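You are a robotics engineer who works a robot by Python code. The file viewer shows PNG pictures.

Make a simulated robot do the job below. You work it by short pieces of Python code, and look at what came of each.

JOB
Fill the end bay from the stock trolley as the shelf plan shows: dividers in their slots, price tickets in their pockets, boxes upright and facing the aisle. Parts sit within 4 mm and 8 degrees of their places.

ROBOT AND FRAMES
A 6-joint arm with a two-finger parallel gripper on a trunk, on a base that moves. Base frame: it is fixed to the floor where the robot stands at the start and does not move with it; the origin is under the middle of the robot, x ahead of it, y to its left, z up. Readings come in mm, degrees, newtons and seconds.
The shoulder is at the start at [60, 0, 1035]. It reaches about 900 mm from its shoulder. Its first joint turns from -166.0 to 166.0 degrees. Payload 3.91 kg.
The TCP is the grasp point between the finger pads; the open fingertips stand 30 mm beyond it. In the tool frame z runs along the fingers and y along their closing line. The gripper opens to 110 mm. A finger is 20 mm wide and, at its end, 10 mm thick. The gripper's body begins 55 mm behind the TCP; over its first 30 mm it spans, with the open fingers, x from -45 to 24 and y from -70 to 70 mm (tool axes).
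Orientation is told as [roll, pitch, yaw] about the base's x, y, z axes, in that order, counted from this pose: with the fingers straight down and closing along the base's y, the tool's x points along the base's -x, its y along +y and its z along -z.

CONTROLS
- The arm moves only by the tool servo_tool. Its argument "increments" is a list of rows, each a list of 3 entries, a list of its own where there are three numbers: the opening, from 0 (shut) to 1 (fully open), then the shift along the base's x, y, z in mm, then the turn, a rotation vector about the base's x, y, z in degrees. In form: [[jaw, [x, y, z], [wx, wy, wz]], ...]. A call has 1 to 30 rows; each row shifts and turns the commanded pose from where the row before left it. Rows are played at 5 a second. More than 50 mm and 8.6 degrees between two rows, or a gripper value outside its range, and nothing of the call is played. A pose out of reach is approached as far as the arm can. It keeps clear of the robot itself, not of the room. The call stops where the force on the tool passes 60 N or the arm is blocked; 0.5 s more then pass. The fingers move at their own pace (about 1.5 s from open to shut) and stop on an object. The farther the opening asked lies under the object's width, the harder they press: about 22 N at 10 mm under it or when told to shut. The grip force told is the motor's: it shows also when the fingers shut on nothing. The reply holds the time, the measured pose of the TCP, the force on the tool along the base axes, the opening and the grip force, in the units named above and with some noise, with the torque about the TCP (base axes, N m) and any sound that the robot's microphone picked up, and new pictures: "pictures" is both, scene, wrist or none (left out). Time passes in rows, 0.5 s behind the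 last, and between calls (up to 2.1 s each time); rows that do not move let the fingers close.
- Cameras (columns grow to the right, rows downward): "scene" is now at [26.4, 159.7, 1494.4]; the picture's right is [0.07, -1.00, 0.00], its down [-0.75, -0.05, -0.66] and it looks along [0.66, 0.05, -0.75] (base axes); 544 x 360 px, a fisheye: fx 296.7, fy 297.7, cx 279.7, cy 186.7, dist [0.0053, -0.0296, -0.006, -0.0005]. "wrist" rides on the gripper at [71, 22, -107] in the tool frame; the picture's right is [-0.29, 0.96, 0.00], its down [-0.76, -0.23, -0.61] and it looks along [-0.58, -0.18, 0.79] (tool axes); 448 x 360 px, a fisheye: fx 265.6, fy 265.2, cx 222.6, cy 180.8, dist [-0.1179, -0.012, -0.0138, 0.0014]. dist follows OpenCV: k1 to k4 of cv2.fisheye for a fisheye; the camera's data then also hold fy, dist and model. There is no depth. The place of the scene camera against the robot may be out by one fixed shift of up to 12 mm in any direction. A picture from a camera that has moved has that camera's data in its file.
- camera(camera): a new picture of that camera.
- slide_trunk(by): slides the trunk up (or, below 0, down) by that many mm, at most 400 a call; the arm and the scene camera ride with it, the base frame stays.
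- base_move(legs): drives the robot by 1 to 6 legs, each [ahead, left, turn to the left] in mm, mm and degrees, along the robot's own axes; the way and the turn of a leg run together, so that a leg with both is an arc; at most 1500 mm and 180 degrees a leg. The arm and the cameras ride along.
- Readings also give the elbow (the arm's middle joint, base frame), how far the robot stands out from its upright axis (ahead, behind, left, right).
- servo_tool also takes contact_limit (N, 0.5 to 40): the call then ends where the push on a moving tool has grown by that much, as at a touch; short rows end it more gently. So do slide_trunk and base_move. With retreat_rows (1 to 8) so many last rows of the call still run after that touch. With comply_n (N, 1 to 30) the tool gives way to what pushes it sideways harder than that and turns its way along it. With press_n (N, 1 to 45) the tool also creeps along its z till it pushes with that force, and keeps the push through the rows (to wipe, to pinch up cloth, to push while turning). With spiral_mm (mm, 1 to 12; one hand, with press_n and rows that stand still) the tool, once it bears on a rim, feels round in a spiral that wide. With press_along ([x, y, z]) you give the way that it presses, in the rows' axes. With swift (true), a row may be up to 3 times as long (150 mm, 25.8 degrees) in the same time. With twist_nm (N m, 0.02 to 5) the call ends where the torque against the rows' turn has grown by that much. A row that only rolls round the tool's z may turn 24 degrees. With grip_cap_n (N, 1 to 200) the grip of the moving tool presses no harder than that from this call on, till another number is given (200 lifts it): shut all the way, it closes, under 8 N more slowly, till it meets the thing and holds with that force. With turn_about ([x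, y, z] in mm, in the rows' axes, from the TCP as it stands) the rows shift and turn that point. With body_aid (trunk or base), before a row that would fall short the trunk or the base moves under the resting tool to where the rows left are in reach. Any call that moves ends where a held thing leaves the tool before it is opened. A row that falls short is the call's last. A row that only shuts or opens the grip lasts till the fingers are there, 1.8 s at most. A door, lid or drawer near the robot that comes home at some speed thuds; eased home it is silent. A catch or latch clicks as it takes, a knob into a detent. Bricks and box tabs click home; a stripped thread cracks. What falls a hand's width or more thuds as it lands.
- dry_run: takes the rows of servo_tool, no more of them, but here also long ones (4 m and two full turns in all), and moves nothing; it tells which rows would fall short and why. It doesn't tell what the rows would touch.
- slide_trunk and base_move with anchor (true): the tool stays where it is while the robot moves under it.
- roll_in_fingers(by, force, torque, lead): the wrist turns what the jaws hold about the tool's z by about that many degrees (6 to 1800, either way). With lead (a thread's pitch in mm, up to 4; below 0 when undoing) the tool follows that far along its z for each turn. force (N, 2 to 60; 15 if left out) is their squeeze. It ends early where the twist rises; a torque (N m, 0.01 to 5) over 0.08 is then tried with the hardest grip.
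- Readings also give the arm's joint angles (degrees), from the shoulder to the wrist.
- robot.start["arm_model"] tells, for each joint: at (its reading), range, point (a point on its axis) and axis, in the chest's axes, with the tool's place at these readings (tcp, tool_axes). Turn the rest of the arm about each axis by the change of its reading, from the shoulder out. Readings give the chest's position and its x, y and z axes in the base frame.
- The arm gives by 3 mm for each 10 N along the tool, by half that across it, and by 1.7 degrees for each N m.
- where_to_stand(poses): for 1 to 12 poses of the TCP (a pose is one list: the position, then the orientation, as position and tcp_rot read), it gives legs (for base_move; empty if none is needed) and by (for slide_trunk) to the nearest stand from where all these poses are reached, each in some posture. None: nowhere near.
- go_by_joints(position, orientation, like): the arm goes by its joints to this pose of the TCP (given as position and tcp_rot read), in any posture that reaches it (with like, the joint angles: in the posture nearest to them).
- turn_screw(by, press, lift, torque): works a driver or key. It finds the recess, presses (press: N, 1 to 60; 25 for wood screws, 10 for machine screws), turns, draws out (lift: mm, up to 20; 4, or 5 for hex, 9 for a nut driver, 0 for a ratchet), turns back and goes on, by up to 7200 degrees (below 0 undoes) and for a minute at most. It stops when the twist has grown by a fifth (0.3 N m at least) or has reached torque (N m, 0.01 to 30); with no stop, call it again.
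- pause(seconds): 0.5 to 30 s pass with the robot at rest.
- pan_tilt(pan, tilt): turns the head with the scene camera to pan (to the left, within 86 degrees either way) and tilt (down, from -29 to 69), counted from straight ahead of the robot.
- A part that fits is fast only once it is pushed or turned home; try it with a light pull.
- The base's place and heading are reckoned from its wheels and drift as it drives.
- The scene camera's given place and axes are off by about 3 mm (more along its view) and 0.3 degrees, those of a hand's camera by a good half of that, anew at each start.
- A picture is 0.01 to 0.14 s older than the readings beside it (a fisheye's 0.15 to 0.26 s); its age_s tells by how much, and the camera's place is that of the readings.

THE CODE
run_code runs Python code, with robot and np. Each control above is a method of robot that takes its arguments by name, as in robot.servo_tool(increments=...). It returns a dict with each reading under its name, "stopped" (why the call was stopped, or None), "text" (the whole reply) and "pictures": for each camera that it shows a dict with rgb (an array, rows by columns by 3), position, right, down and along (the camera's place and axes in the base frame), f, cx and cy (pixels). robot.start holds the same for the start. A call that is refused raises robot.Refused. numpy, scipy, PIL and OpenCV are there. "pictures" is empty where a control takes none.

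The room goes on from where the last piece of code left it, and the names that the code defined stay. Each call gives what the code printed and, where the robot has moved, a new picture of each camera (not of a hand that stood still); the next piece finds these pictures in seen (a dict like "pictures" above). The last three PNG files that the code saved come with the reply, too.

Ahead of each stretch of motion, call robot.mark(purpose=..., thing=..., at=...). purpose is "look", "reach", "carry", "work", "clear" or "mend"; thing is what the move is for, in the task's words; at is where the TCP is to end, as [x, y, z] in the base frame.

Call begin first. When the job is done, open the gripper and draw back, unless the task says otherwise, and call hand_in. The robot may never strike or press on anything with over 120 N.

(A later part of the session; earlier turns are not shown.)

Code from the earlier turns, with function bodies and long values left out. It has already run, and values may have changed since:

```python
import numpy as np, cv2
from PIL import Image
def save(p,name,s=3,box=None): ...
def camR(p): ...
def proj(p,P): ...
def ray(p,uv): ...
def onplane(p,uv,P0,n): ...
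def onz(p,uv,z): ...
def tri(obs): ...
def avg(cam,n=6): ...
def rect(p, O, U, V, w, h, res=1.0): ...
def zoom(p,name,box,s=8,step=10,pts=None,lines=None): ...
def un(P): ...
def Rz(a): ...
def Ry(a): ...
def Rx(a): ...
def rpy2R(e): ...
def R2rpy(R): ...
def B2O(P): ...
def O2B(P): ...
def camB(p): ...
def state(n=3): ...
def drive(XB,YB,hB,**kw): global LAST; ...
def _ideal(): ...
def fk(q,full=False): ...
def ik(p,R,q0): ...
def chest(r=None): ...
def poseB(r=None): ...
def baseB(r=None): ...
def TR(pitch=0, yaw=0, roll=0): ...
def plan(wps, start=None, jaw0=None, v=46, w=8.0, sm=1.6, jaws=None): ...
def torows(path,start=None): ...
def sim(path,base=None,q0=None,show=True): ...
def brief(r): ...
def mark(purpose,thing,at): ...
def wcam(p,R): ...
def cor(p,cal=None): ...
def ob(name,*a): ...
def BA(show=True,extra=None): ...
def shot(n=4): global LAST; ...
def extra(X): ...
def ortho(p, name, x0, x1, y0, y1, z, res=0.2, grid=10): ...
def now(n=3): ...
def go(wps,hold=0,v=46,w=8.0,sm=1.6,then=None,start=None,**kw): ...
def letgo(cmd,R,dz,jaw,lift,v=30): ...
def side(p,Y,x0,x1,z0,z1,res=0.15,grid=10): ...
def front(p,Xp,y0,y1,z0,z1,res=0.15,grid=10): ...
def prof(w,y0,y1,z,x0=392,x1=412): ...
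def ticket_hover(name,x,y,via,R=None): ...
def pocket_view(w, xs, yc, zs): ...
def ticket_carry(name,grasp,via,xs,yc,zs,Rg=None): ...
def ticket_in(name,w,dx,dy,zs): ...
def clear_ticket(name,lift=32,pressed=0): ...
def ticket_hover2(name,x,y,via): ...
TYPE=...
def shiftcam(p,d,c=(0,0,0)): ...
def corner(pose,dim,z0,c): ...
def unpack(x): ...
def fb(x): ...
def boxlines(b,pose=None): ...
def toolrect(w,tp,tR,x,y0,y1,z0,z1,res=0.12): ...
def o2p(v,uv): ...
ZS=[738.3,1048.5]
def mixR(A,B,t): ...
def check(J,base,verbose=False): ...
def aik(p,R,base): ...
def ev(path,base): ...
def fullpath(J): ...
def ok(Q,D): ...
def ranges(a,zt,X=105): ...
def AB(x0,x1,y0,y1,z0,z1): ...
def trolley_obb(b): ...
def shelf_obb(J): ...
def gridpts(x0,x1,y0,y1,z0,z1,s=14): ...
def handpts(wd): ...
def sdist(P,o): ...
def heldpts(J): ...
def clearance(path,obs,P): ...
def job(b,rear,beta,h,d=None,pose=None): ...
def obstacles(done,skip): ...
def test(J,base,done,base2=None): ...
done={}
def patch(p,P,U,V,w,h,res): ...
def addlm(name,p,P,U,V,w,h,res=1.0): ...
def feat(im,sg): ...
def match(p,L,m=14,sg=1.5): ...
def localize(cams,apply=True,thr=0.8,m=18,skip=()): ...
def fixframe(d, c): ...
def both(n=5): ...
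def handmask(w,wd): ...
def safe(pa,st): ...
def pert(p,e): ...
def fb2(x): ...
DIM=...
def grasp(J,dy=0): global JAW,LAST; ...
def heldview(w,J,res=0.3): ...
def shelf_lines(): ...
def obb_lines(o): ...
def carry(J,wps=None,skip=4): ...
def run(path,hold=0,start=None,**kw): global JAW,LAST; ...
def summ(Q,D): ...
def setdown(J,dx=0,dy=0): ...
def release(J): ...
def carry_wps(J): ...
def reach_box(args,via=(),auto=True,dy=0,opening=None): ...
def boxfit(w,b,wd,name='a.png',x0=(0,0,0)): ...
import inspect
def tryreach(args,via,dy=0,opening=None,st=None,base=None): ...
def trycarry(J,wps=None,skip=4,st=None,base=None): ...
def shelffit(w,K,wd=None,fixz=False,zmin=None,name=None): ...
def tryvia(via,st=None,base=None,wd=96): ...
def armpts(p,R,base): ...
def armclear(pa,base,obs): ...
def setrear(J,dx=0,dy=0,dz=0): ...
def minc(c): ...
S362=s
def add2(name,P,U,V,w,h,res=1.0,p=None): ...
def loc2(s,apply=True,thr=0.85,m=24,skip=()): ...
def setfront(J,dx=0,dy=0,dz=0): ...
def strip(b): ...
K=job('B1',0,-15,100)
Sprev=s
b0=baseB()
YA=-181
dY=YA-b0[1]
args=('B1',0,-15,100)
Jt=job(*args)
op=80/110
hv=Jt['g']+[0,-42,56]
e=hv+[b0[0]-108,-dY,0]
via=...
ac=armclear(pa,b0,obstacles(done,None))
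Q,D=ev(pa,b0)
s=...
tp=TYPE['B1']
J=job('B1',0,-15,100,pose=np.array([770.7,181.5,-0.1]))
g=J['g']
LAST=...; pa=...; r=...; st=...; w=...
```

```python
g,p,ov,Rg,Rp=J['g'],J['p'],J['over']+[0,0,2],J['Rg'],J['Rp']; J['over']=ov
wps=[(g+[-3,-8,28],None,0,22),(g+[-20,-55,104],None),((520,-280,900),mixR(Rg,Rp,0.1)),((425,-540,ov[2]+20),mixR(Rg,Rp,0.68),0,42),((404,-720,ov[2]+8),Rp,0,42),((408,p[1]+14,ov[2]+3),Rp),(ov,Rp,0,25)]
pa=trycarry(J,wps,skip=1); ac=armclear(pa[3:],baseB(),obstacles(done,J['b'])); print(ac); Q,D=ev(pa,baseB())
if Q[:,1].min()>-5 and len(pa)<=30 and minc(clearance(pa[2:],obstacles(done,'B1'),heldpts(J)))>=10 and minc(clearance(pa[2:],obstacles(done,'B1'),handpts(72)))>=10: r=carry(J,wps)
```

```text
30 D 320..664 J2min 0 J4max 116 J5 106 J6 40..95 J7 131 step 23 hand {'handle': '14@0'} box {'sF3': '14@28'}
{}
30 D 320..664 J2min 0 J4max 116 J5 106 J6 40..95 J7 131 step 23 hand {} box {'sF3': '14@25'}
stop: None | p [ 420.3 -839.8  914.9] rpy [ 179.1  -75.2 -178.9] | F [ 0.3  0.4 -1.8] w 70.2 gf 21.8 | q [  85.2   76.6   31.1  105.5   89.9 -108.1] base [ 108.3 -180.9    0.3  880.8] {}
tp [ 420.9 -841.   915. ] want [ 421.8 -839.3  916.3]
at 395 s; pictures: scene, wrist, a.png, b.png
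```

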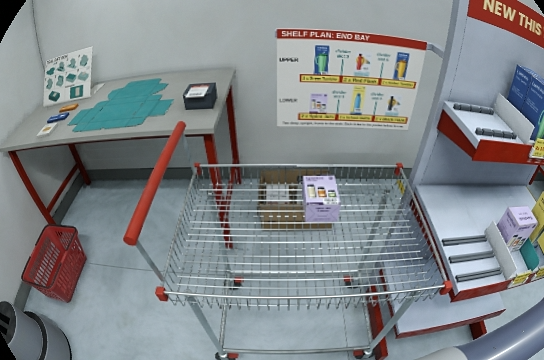

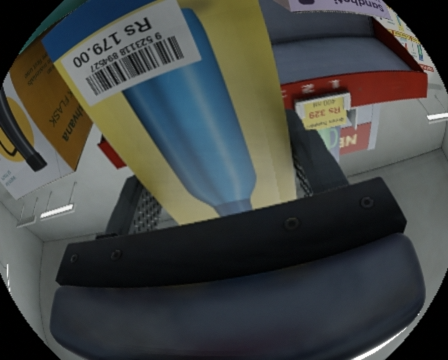

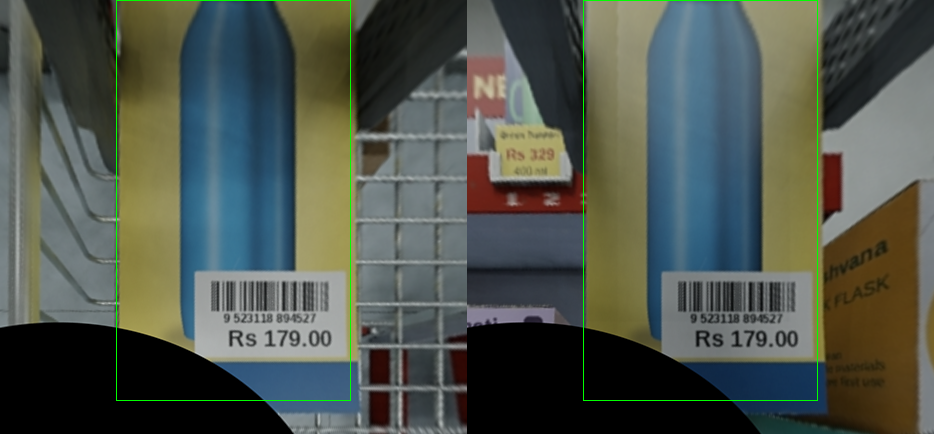

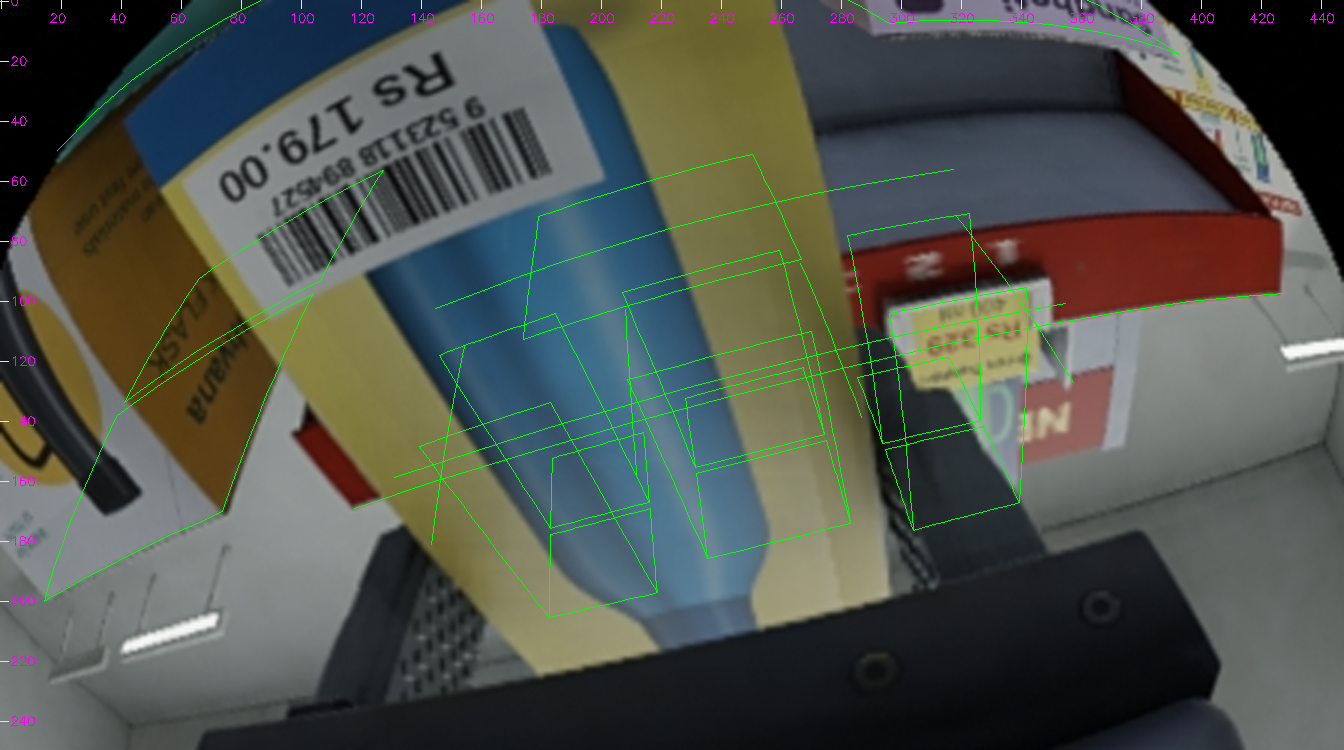

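```python
def lowerpart(J,off):
    st=now(6); p=J['p']+off
    pa=plan([(p+[0,0,55],J['Rp'],0,5),(p+[2.5,0,18],None,0,5)],start=st,sm=0.8)
    r=run(pa,start=st,contact_limit=5); w=cor(shot(8)); yl=J['p'][1]; z=ZS[J['lv']]; print(w['tp'],w['position'])
    xf=w['tp'][0]-(J['d']+off[0])
    Image.fromarray(np.vstack([front(w,xf,yl+90,yl-90,z+70,z+110,0.15),front(w,410.3,yl+90,yl-90,z+5,z+75,0.15)])).save('a.png'); return w,pa[-1]
w,last=lowerpart(J,np.array([1.2,0.5,2.7]))
```

```text
stop: None | p [ 432.4 -838.1  858.6] rpy [-179.5  -74.9 -179.8] | F [-0.4 -1.2 -1.3] w 70.2 gf 21.8 | q [  84.2   83.    28.   106.    90.5 -111.9] base [ 108.3 -180.9    0.3  880.8] {}
[ 431.8 -839.1  857.5] [ 349.5 -817.7  761.9]
at 398 s; pictures: scene, wrist, a.png
```

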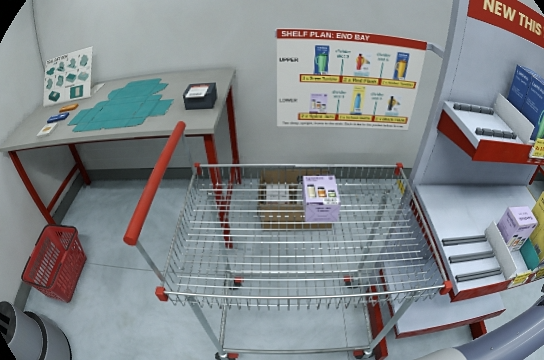

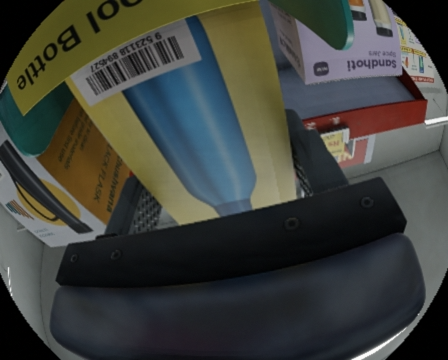

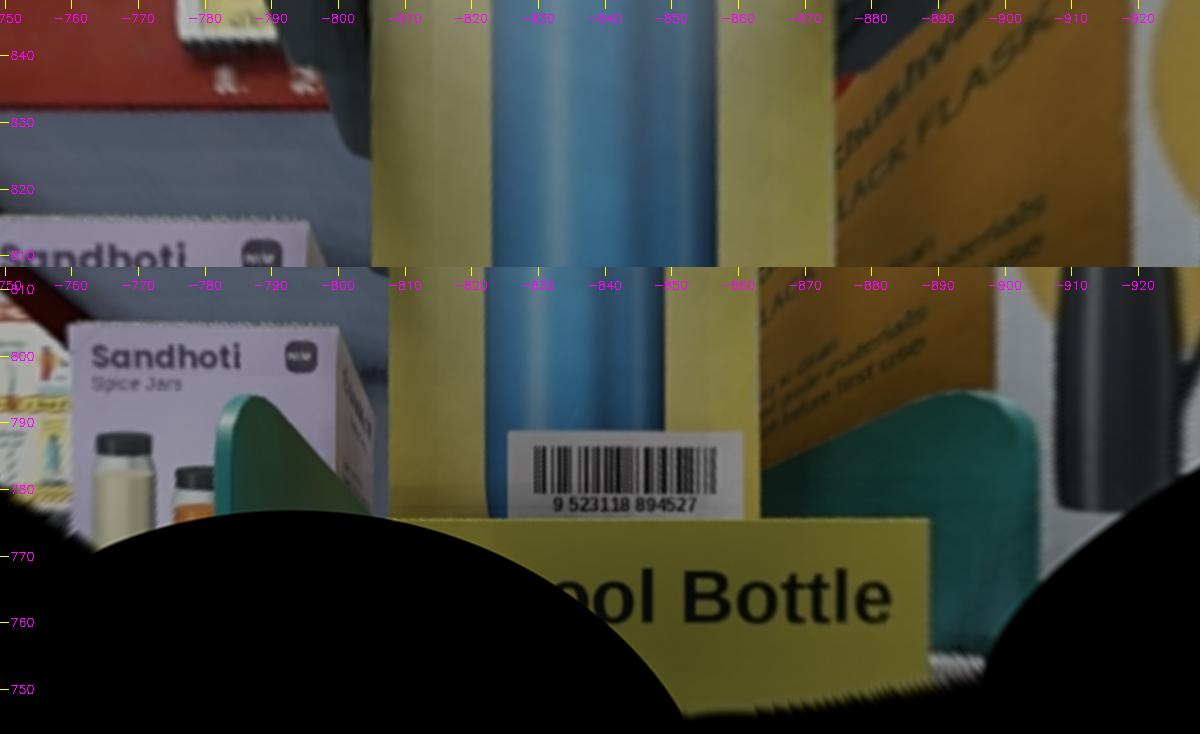

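```python
def finish(J,last,dx,dy):
    c=last[0]; R=last[1]
    pa=plan([(c+[0,dy,-8],R,0,4),(c+[dx,dy,-15],R,0,4),(c+[dx,dy,-23],R,0,3)],start=(c,R),sm=0.6)
    r=run(pa,start=(c,R),contact_limit=5); w=cor(shot(5)); J['wp']=w; z0=c[2]-18
    print('above nominal %.1f'%(w['tp'][2]-z0),w['tp'],'stopped' if r['stopped'] else 'ran out')
    J['press']=0 if r['stopped'] else max(0,w['tp'][2]-(c[2]-23))
    if abs(w['tp'][2]-z0)<4.5:
        release(J); w=cor(shot(8)); yl=J['p'][1]; z=ZS[J['lv']]; print(w['position'])
        Image.fromarray(np.vstack([front(w,423.8,yl+90,yl-90,z+45,z+85,0.15),front(w,410.3,yl+90,yl-90,z+10,z+75,0.15)])).save('c.png')
finish(J,last,-2,-2.8)
```

```text
stop: stopped in row 7: the force on the tool changed by as much as was asked; the commanded pose now lies on the row's line, as far along as the tool got | p [ 430.5 -840.5  845.2] rpy [-179.7  -74.6 -179.5] | F [-0.2 -0.7 -0.5] w 70.2 gf 21.5 | q [  84.3   85.1   26.1  106.3   90.6 -111.9] base [ 108.3 -180.9    0.3  880.8] {}
above nominal 4.4 [ 431.2 -842.   845.4] stopped
stop: None | p [ 379.  -840.2  845.2] rpy [ 179.9  -74.5 -179.4] | F [ 0.6 -0.8 -0.2] w 81.9 gf 0.2 | q [  88.7   84.1   28.4  104.6   95.  -112. ] base [ 108.3 -180.9    0.3  880.8] {}
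[ 295.5 -818.6  749. ]
at 401 s; pictures: scene, wrist, a.png, c.png
```

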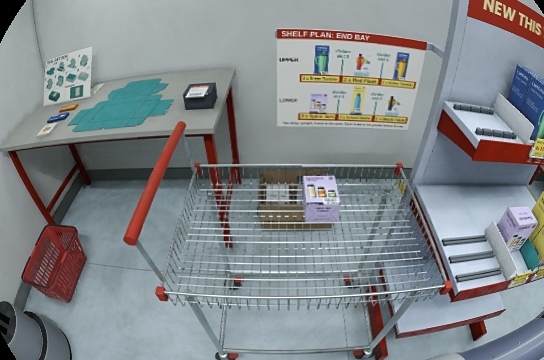

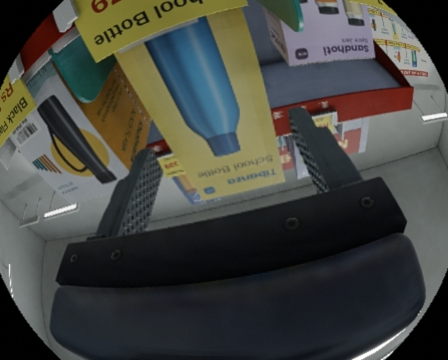

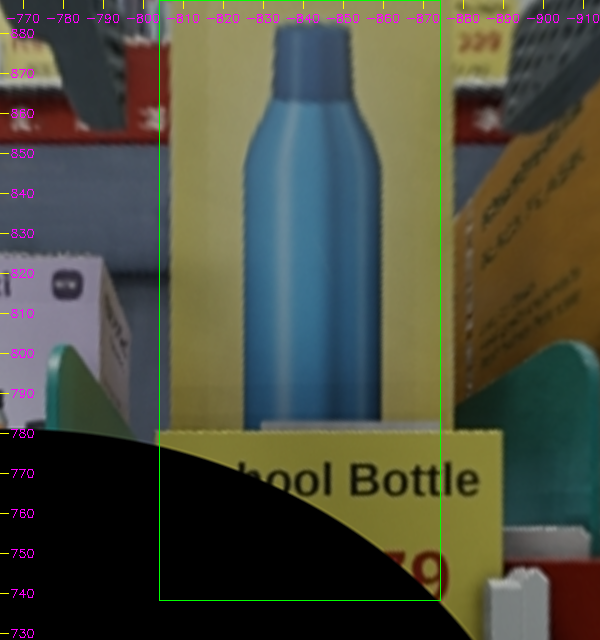

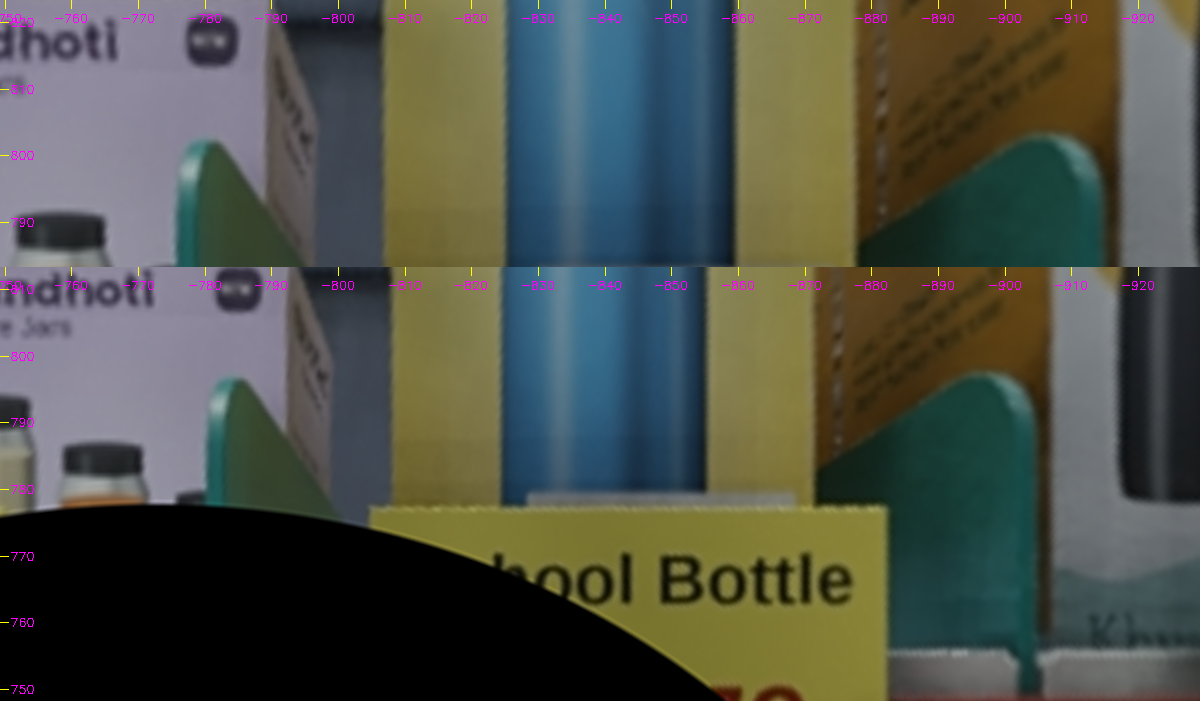

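```python
args=('B4',0,-4,86); via=[((372,-805,862),TR(98)),((410,-540,900),TR(56),None,42),((560,-280,875),TR(22),None,42)]
pa=tryreach(args,via); ac=armclear(pa,baseB(),obstacles(done,None)); print(ac); Q,D=ev(pa,baseB())
if Q[:,1].min()>-5 and minc(clearance(pa[:-2],obstacles(done,'B4'),handpts(107)))>=10 and minc(ac)>15:
    J=reach_box(args,via=via); print(J and J['ok'])
    if J and J['ok']:
        g,p,ov,Rg,Rp=J['g'],J['p'],J['over'],J['Rg'],J['Rp']; print(J['wg']['tp'],g)
        wps=[(g+[-1,0,30],None,0,25),(g+[-24,-10,104],None),((540,-330,890),mixR(Rg,Rp,0.18)),((425,-540,ov[2]+20),mixR(Rg,Rp,0.72),0,42),((408,p[1]+30,ov[2]+5),Rp,0,38),(ov,Rp,0,22)]
        pa=trycarry(J,wps,skip=1); print(armclear(pa,baseB(),obstacles(done,J['b'])),aik(p,Rp,baseB()))
```

```text
25 D 340..658 J2min 7 J4max 113 J5 103 J6 38..95 J7 126 step 17 {'sB1': '13@3', 'B4': '13@24'} g [ 791.2 -154.8  743.8]
{}
clear {'sB1': '13@3', 'B4': '13@24'} D 340..658 J2min 7 J4max 113 J5 103 J6 38..95 J7 126 step 17 25
stop: None | p [ 792.4 -155.1  792.4] rpy [-0.  -4.   0.8] | F [ 0.2  0.6 -0.5] w 106.8 gf 0.3 | q [-2.3 57.6 45.1 -0.1 73.3  1.8] base [ 108.3 -180.9    0.3  879.7] {}
B4 offset [3.41, -3.88, -0.09] ncc 0.844 seen 0.96
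tp [ 793.6 -155.9  791.9] grasp [ 794.6 -158.7  743.8]
False
at 408 s; pictures: scene, wrist, c.png
```

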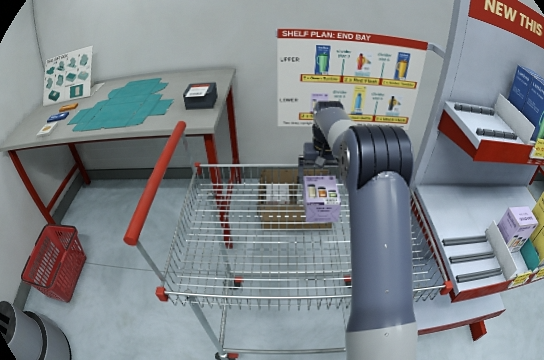

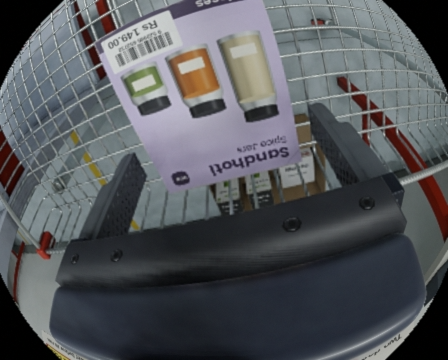

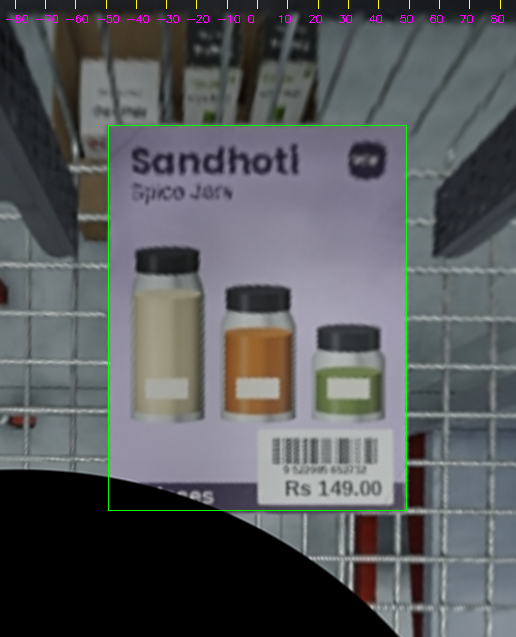

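```python
if grasp(J,-0.3):
    g,p,ov,Rg,Rp=J['g'],J['p']+[0,-2.8,0],J['over']+[0,-2.8,0],J['Rg'],J['Rp']; J['over']=ov; print(J['wg']['tp'],g)
    wps=[(g+[-1,0,30],None,0,25),(g+[-24,-10,104],None),((540,-330,890),mixR(Rg,Rp,0.18)),((425,-540,ov[2]+20),mixR(Rg,Rp,0.72),0,42),((408,p[1]+30,ov[2]+5),Rp,0,38),(ov,Rp,0,22)]
    pa=trycarry(J,wps,skip=1); print(armclear(pa,baseB(),obstacles(done,J['b'])),aik(p,Rp,baseB()))
    Image.fromarray(heldview(J['wg'],J)).save('a.png')
```

```text
clear {}
stop: None | p [ 792.7 -158.9  743.4] rpy [ 0.1 -3.9  0.8] | F [0.3 0.  0.1] w 106.8 gf 0.0 | q [-2.  60.9 47.4 -0.1 67.7  1.6] base [ 108.3 -180.9    0.3  879.7] {}
stop: None | p [ 792.4 -157.6  744.4] rpy [ 0.  -3.9  0.8] | F [-0.6  0.6  0.2] w 98.0 gf 21.6 | q [-2.1 61.  47.1 -0.2 68.   1.7] base [ 108.3 -180.9    0.3  879.7] {}
mean force [0.03, -0.16, 0.05]
[ 792.5 -158.2  744.3] [ 794.6 -158.7  743.8]
23 D 353..618 J2min 8 J4max 110 J5 96 J6 43..89 J7 130 step 19 hand {} box {'sF6': '13@21'}
{} (array([  84.3,   65.3,   67.3,   96.8,   88.5, -132.8]), np.float64(549.8313054024753))
at 412 s; pictures: scene, wrist, a.png
```

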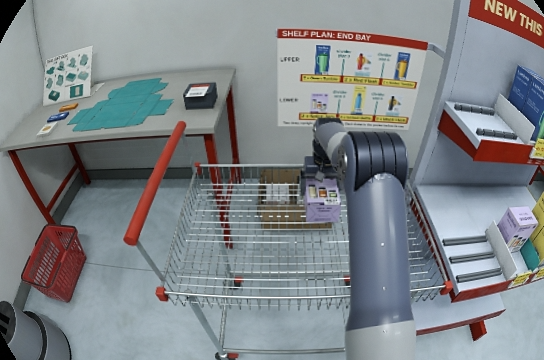

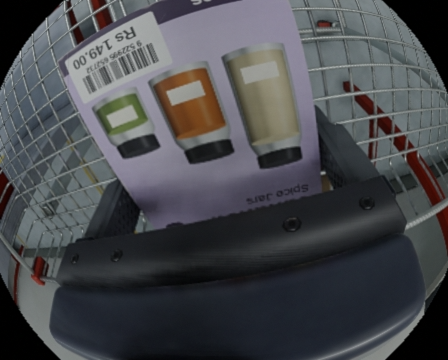

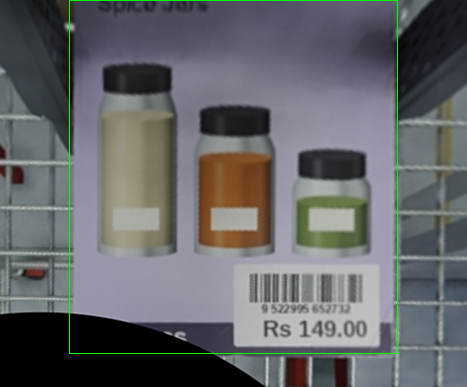

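```python
r=carry(J,wps)
if r and not r['stopped'] and abs(r['grip_width']-98)<1.5:
    A=heldview(J['wg'],J).astype(np.float32).mean(2)[200:340,100:380]; Bv=heldview(J['wo'],J).astype(np.float32).mean(2)[200:340,100:380]
    sh=cv2.phaseCorrelate(A,Bv)[0]; print('slip px',sh)
    if max(abs(sh[0]),abs(sh[1]))<4: w,last=lowerpart(J,np.array([-1.3,-2.8,2]))
```

```text
23 D 353..618 J2min 8 J4max 110 J5 96 J6 43..89 J7 130 step 19 hand {} box {'sF6': '13@18'}
stop: None | p [ 421.9 -722.4  900. ] rpy [-178.4  -85.7  179. ] | F [ 0.2 -0.4 -2. ] w 98.0 gf 22.2 | q [  84.6   56.7   69.    96.4   88.4 -126.1] base [ 108.3 -180.9    0.3  879.8] {}
tp [ 421.7 -722.3  899.2] want [ 421.8 -722.4  900.3]
slip px (-0.3232725481659031, 0.2803000345039095)
stop: None | p [ 431.7 -721.2  845. ] rpy [ 179.6  -86.1 -179.5] | F [-0.1  0.8 -2.9] w 98.0 gf 22.1 | q [  83.7   62.5   68.8   97.3   87.8 -131.7] base [ 108.3 -180.9    0.3  879.8] {}
[ 431.3 -723.   845.2] [ 332.2 -700.7  767.4]
at 420 s; pictures: scene, wrist, b.png, a.png
```

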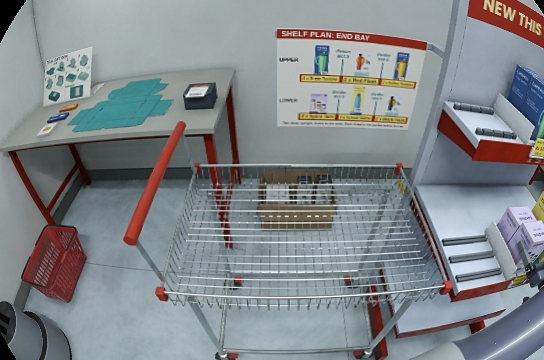

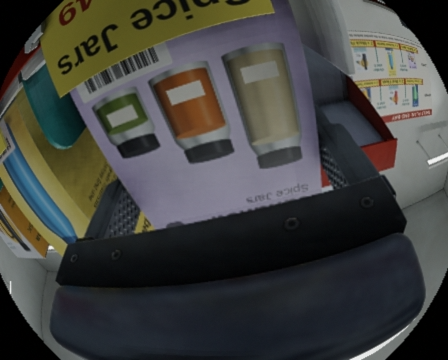

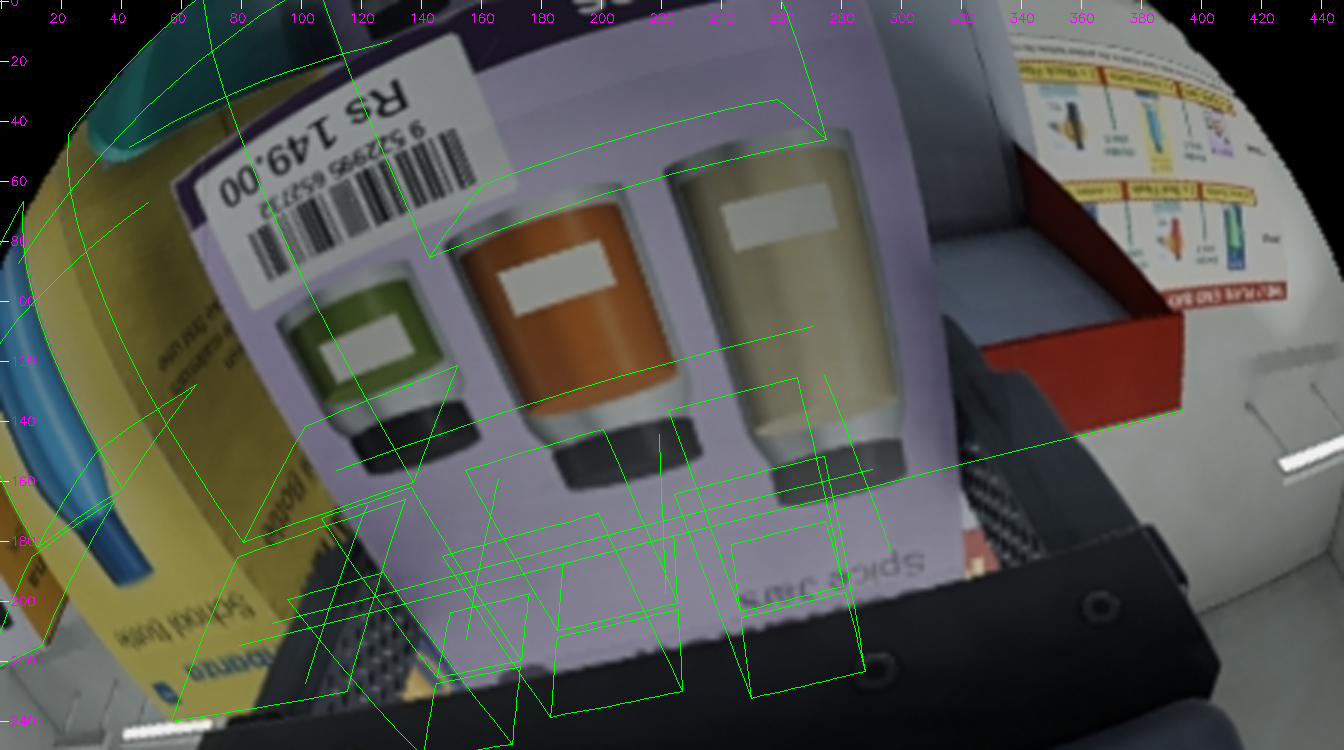

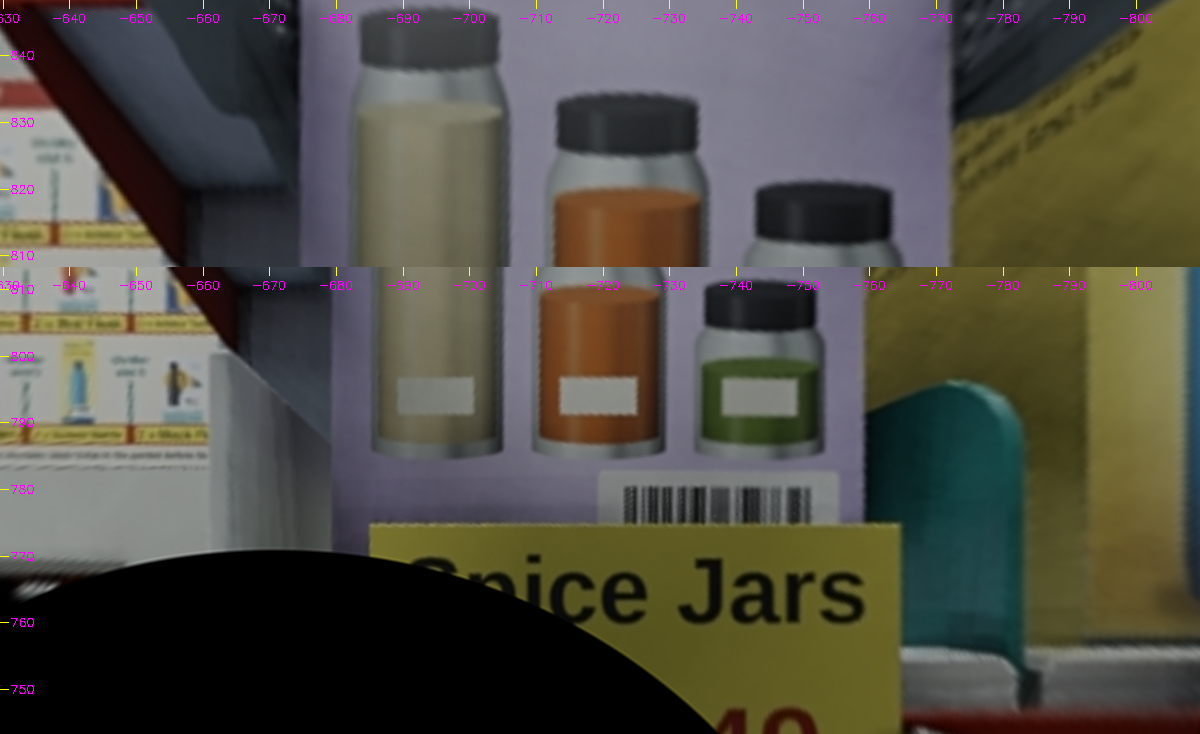

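```python
finish(J,last,-2,0)
```

```text
stop: stopped in row 8: the force on the tool changed by as much as was asked; the commanded pose now lies on the row's line, as far along as the tool got | p [ 428.1 -722.5  827.8] rpy [-178.8  -85.9  179. ] | F [ 0.2 -0.2 -0.5] w 98.0 gf 21.7 | q [  83.9   64.4   68.4   97.2   88.2 -133.3] base [ 108.3 -180.9    0.3  879.7] {}
above nominal 1.5 [ 428.5 -723.2  827.8] stopped
stop: None | p [ 375.6 -721.8  827.2] rpy [-179.8  -85.9  179.9] | F [-0.3  1.  -0.1] w 110.0 gf 0.0 | q [  89.5   64.1   69.2   93.4   92.3 -133.3] base [ 108.3 -180.9    0.3  879.8] {}
[ 276.8 -698.9  750.6]
at 424 s; pictures: scene, wrist, a.png, c.png
```

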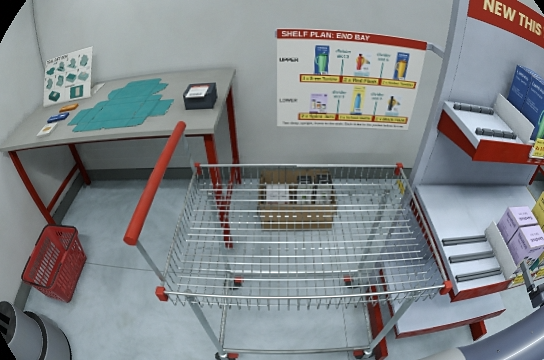

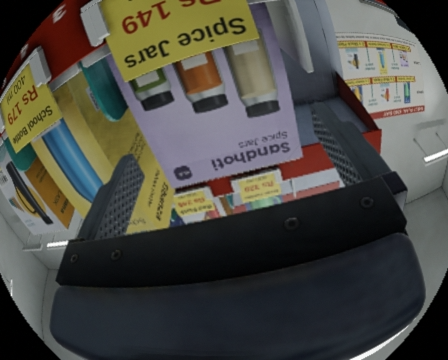

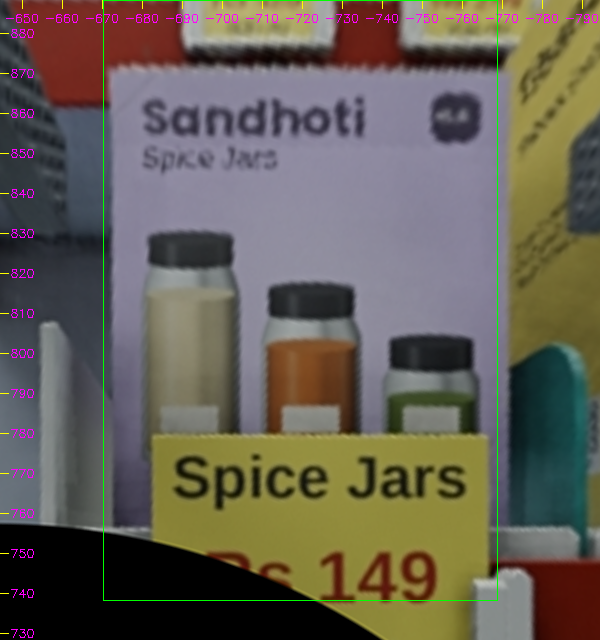

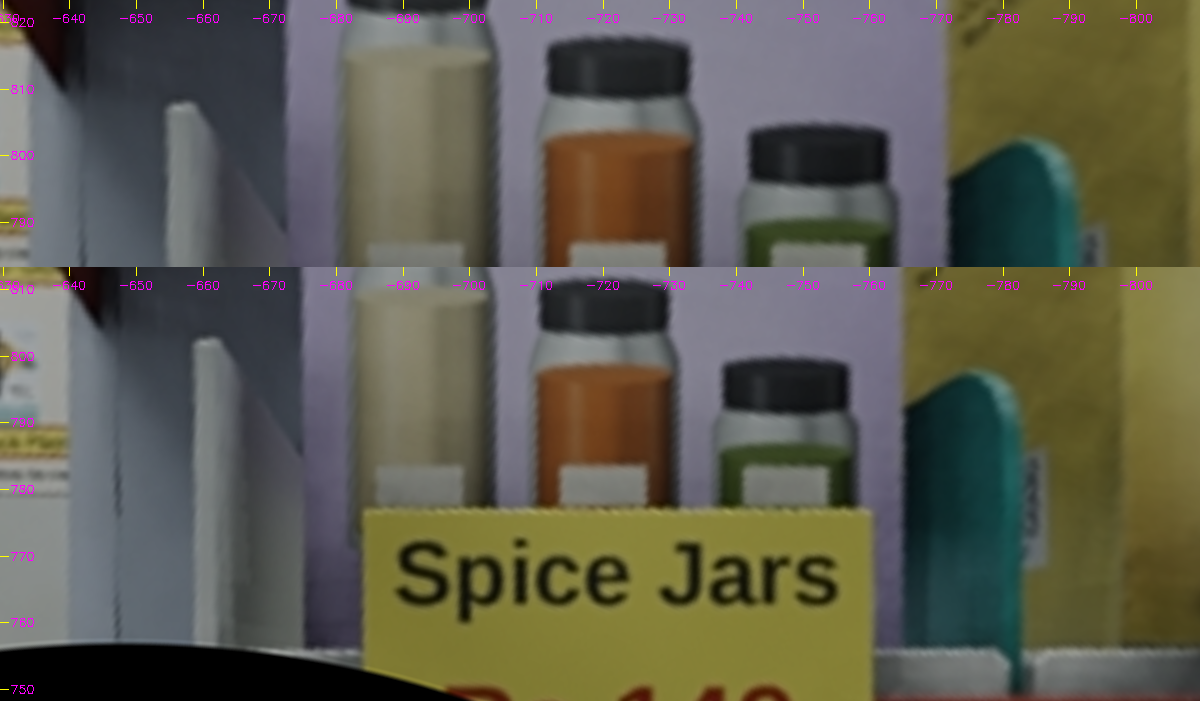

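```python
ims=[]
for b in ('B3','F1'):
    K=done[b]; w=K['wp']; yl=K['p'][1]; print(b,w['position'],w['tp'])
    ims.append(np.vstack([front(w,w['tp'][0]-5,yl+90,yl-90,1115,1140,0.15),front(w,610.3,yl+90,yl-90,1060,1115,0.15)]))
Image.fromarray(ims[0]).save('a.png'); Image.fromarray(ims[1]).save('b.png')
w=done['B3']['wr']
def prof1(w,X,y0,y1,z0,z1):
    im=rect(w,[X,y0,z1],[0,-1,0],[0,0,-1],y0-y1,z1-z0,0.1).astype(float).mean(0); g=np.linalg.norm(np.gradient(cv2.GaussianBlur(im,(1,0),sigmaX=0.01,sigmaY=2),axis=0),axis=1)
    from scipy.signal import find_peaks
    i,_=find_peaks(g,height=0.25*g.max()); return [(round(y0-0.1*k,1),round(g[k],1)) for k in i]
print('div',prof1(w,610.3,-892,-904,1083,1098)); print('wall',prof1(w,607.5,-1010,-1026,1070,1100)); print('boxL',prof1(w,623.8,-920,-930,1115,1150)); print('boxR',prof1(w,623.8,-993,-1003,1115,1150)); print('tick',prof1(w,600,-918,-928,1079,1083),prof1(w,600,-990,-1000,1068,1083))
```

```text
B3 [ 534.7 -939.3 1065.5] [ 627.5 -961.4 1150.7]
F1 [ 533.8 -818.7 1063.5] [ 631.5 -840.7 1143.1]
div [(np.float64(-896.2), np.float64(10.3)), (np.float64(-899.0), np.float64(5.5))]
wall [(np.float64(-1016.2), np.float64(2.7)), (np.float64(-1018.9), np.float64(0.8))]
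boxL [(np.float64(-924.3), np.float64(10.0)), (np.float64(-929.1), np.float64(6.0))]
boxR [(np.float64(-998.3), np.float64(11.2))]
tick [(np.float64(-923.6), np.float64(10.4))] [(np.float64(-994.2), np.float64(6.8))]
at 424 s; pictures: a.png, b.png
```

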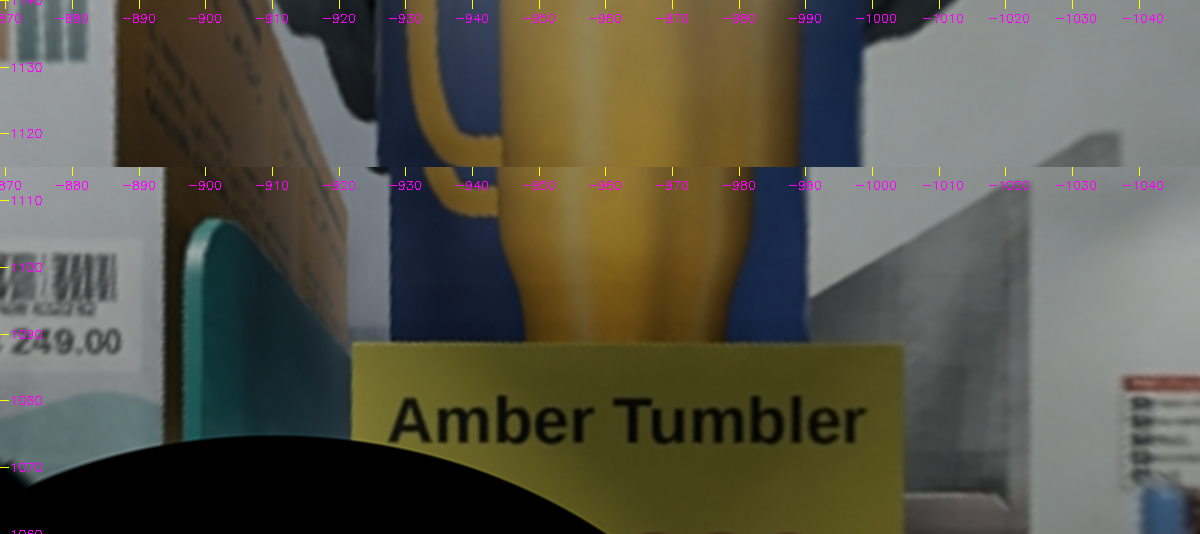

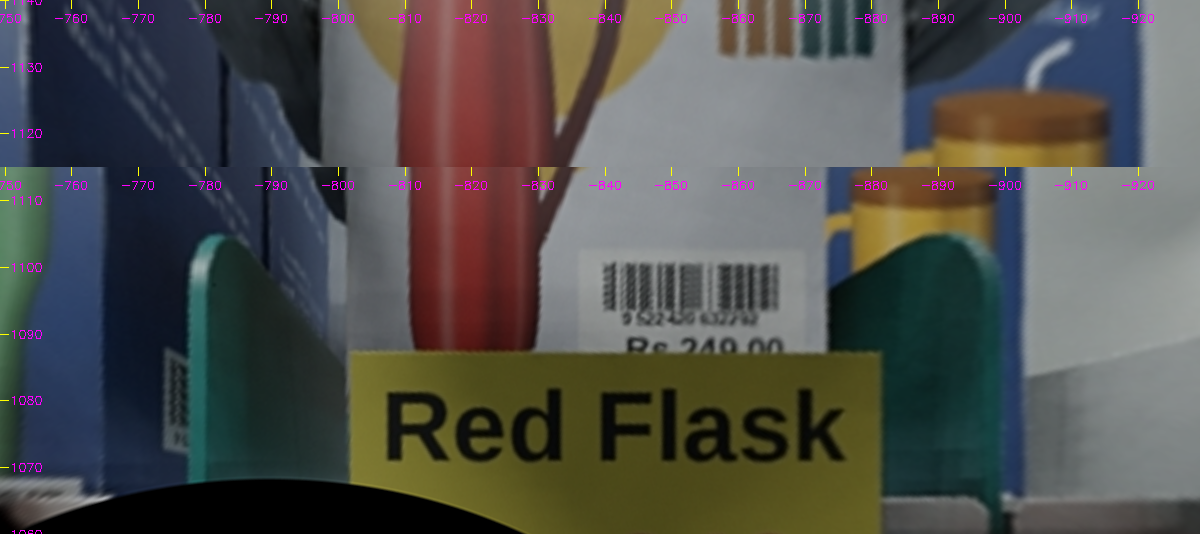

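```python
s,w=both(6)
zoom(Sprev,'a.png',(340,260,544,360),5,step=20); zoom(S362,'b.png',(340,260,544,360),5,step=20)
K=done['B3']; b0=baseB(); XB,YB=96,-402; dY=YB-b0[1]; dX=XB-b0[0]; op=(K['W']+12)/110
so=np.array([556,-962.5,1150.]); e=so-[dX,dY,0]
via=[((358,-724,870),TR(95),op),((420,-732,1040),TR(98),op),(e+[-50,0,-6],K['Rp'],op),(e,K['Rp'],op,30)]
st=now(); pa=tryvia(via,st,wd=110); print(armclear(pa,b0,obstacles(done,None)),safe(pa,st))
bl=[XB,YB,0,880]; print(aik(so,K['Rp'],bl),aik(np.array([629,-962,1150]),K['Rp'],bl),armclear([(np.array([629,-962,1150]),K['Rp'],0)],bl,obstacles(done,None)))
```

```text
12 D 544..642 J2min 46 J4max 69 J5 100 J6 71..94 J7 132 step 6 {}
{} True
(array([ 70.6,  49.6,  38.2,  97.7,  70.7, -90.5]), np.float64(641.9883292375041)) (array([ 64.3,  56.1,  26.5,  95.3,  63.8, -85.7]), np.float64(667.6134461868196)) {}
at 424 s; pictures: scene, wrist, a.png, b.png
```

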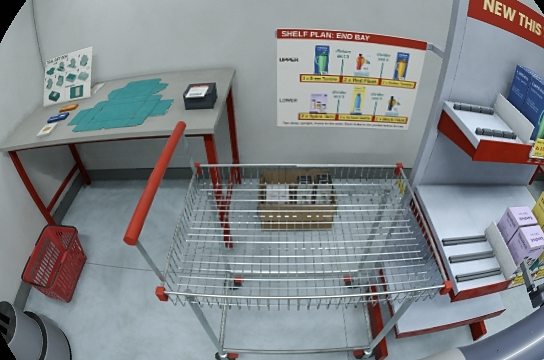

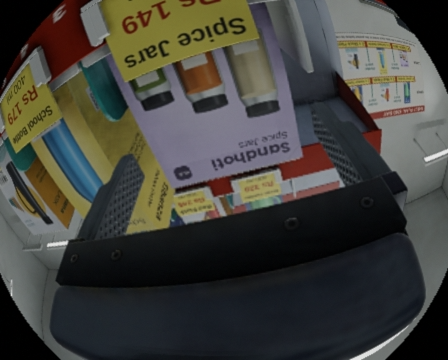

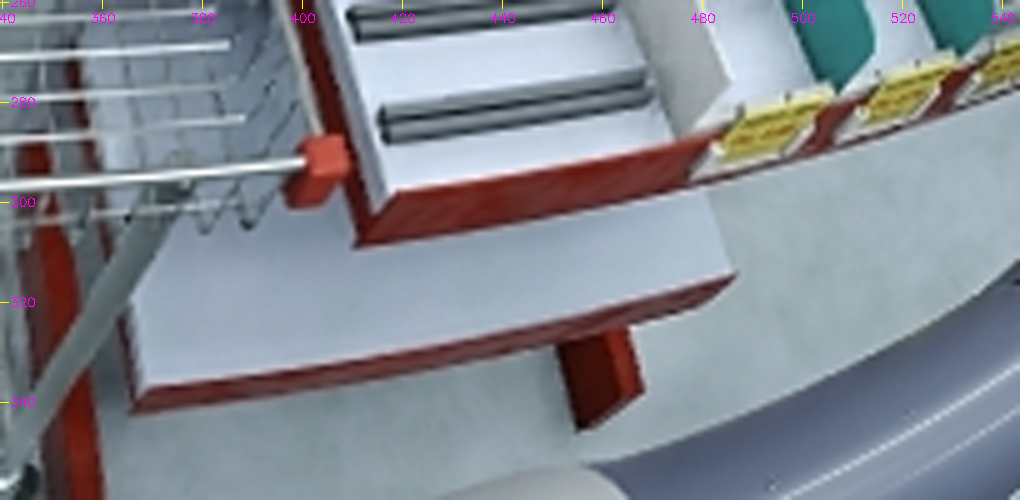

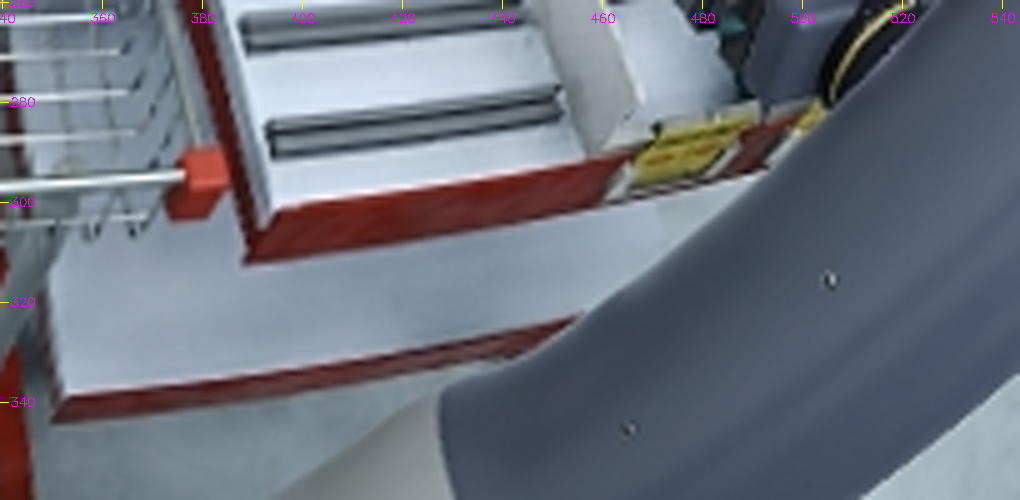

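```python
print(tri([(Sprev,(368.3,337.4)),(S362,(352.3,339.2))]))
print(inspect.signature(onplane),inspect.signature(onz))
def onY(p,uv,Y):
    d=ray(p,uv); d=np.ravel(d); return p['position']+d*(Y-p['position'][1])/d[1]
print(onY(Sprev,(368.3,337.4),-480),onY(Sprev,(486.5,314.3),-1039))
print(onz(Sprev,(455.5,345.8),0),onz(Sprev,(468.5,338),0))
```

```text
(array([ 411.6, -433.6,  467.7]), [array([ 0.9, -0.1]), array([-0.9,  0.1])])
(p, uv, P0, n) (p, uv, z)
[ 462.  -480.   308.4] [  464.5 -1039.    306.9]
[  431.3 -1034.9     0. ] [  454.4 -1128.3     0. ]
at 424 s; pictures: none, as the robot has not moved
```

```python
mark('mend',K['name'],[629,-958,1150]); st=now(); pa=plan(via,start=st); r=run(pa,start=st)
if not r['stopped']:
    r=drive(XB,YB,0); brief(r); print(r['text'].split('clock:')[0])
    s,w=both(8); loc2(s); s,w=both(8); print(w['tp'],w['position'],baseB()); yl=K['p'][1]
    Image.fromarray(np.vstack([front(w,623.8,yl+90,yl-90,1095,1140,0.15),front(w,610.3,yl+90,yl-90,1055,1120,0.15)])).save('a.png')
```

```text
stop: None | p [ 569.2 -741.3 1149.6] rpy [-179.4  -82.2  179.7] | F [0.8 0.4 0.3] w 85.5 gf 0.0 | q [ 70.4  49.4  38.4  97.5  70.3 -90.6] base [ 108.2 -180.8    0.3  879.8] {}
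leg [ -12.7 -221.1] -0.2558372501553663
stop: None | p [ 553.3 -963.8 1151.3] rpy [-178.5  -82.3  178.7] | F [-0.3 -0.8 -0.7] w 85.5 gf 0.0 | q [ 70.3  49.3  38.5  97.5  70.3 -90.6] base [  91.9 -407.3   -0.   880. ] {}

fix [-0.32, 2.54, -0.3, 0.04, -0.02, 0.03, 0.25] n 14 rms px 0.18
   [('plan0', [0.0, 2.2, -1.4], 0.93), ('plan1', [0.0, 2.0, -0.5], 0.98), ('plan2', [0.0, 1.9, -1.5], 0.98), ('plan3', [0.0, 1.7, -1.0], 0.99), ('capFL', [-2.9, -1.4, 0.0], 0.98), ('capFR', [-0.0, -2.7, 0.0], 0.9), ('capBL', [-4.9, -0.3, 0.0], 0.89), ('rackF', [-0.3, 0.9, 0.0], 0.98), ('strips', [-0.1, -0.5, 0.0], 0.98), ('gfront', [-0.0, 2.0, 0.6], 0.98), ('tU0', [-0.0, 1.8, 1.0], 0.95), ('spicetop', [0.8, 0.2, -0.0], 0.93), ('bottletop', [2.1, 0.1, -0.0], 0.91), ('fasc', [0.0, -0.3, -0.4], 0.98)]
[ 549.9 -964.4 1152.6] [ 456.5 -941.4 1068.2] [  91.6 -404.8   -0.3  880. ]
at 428 s; pictures: scene, wrist, a.png
```

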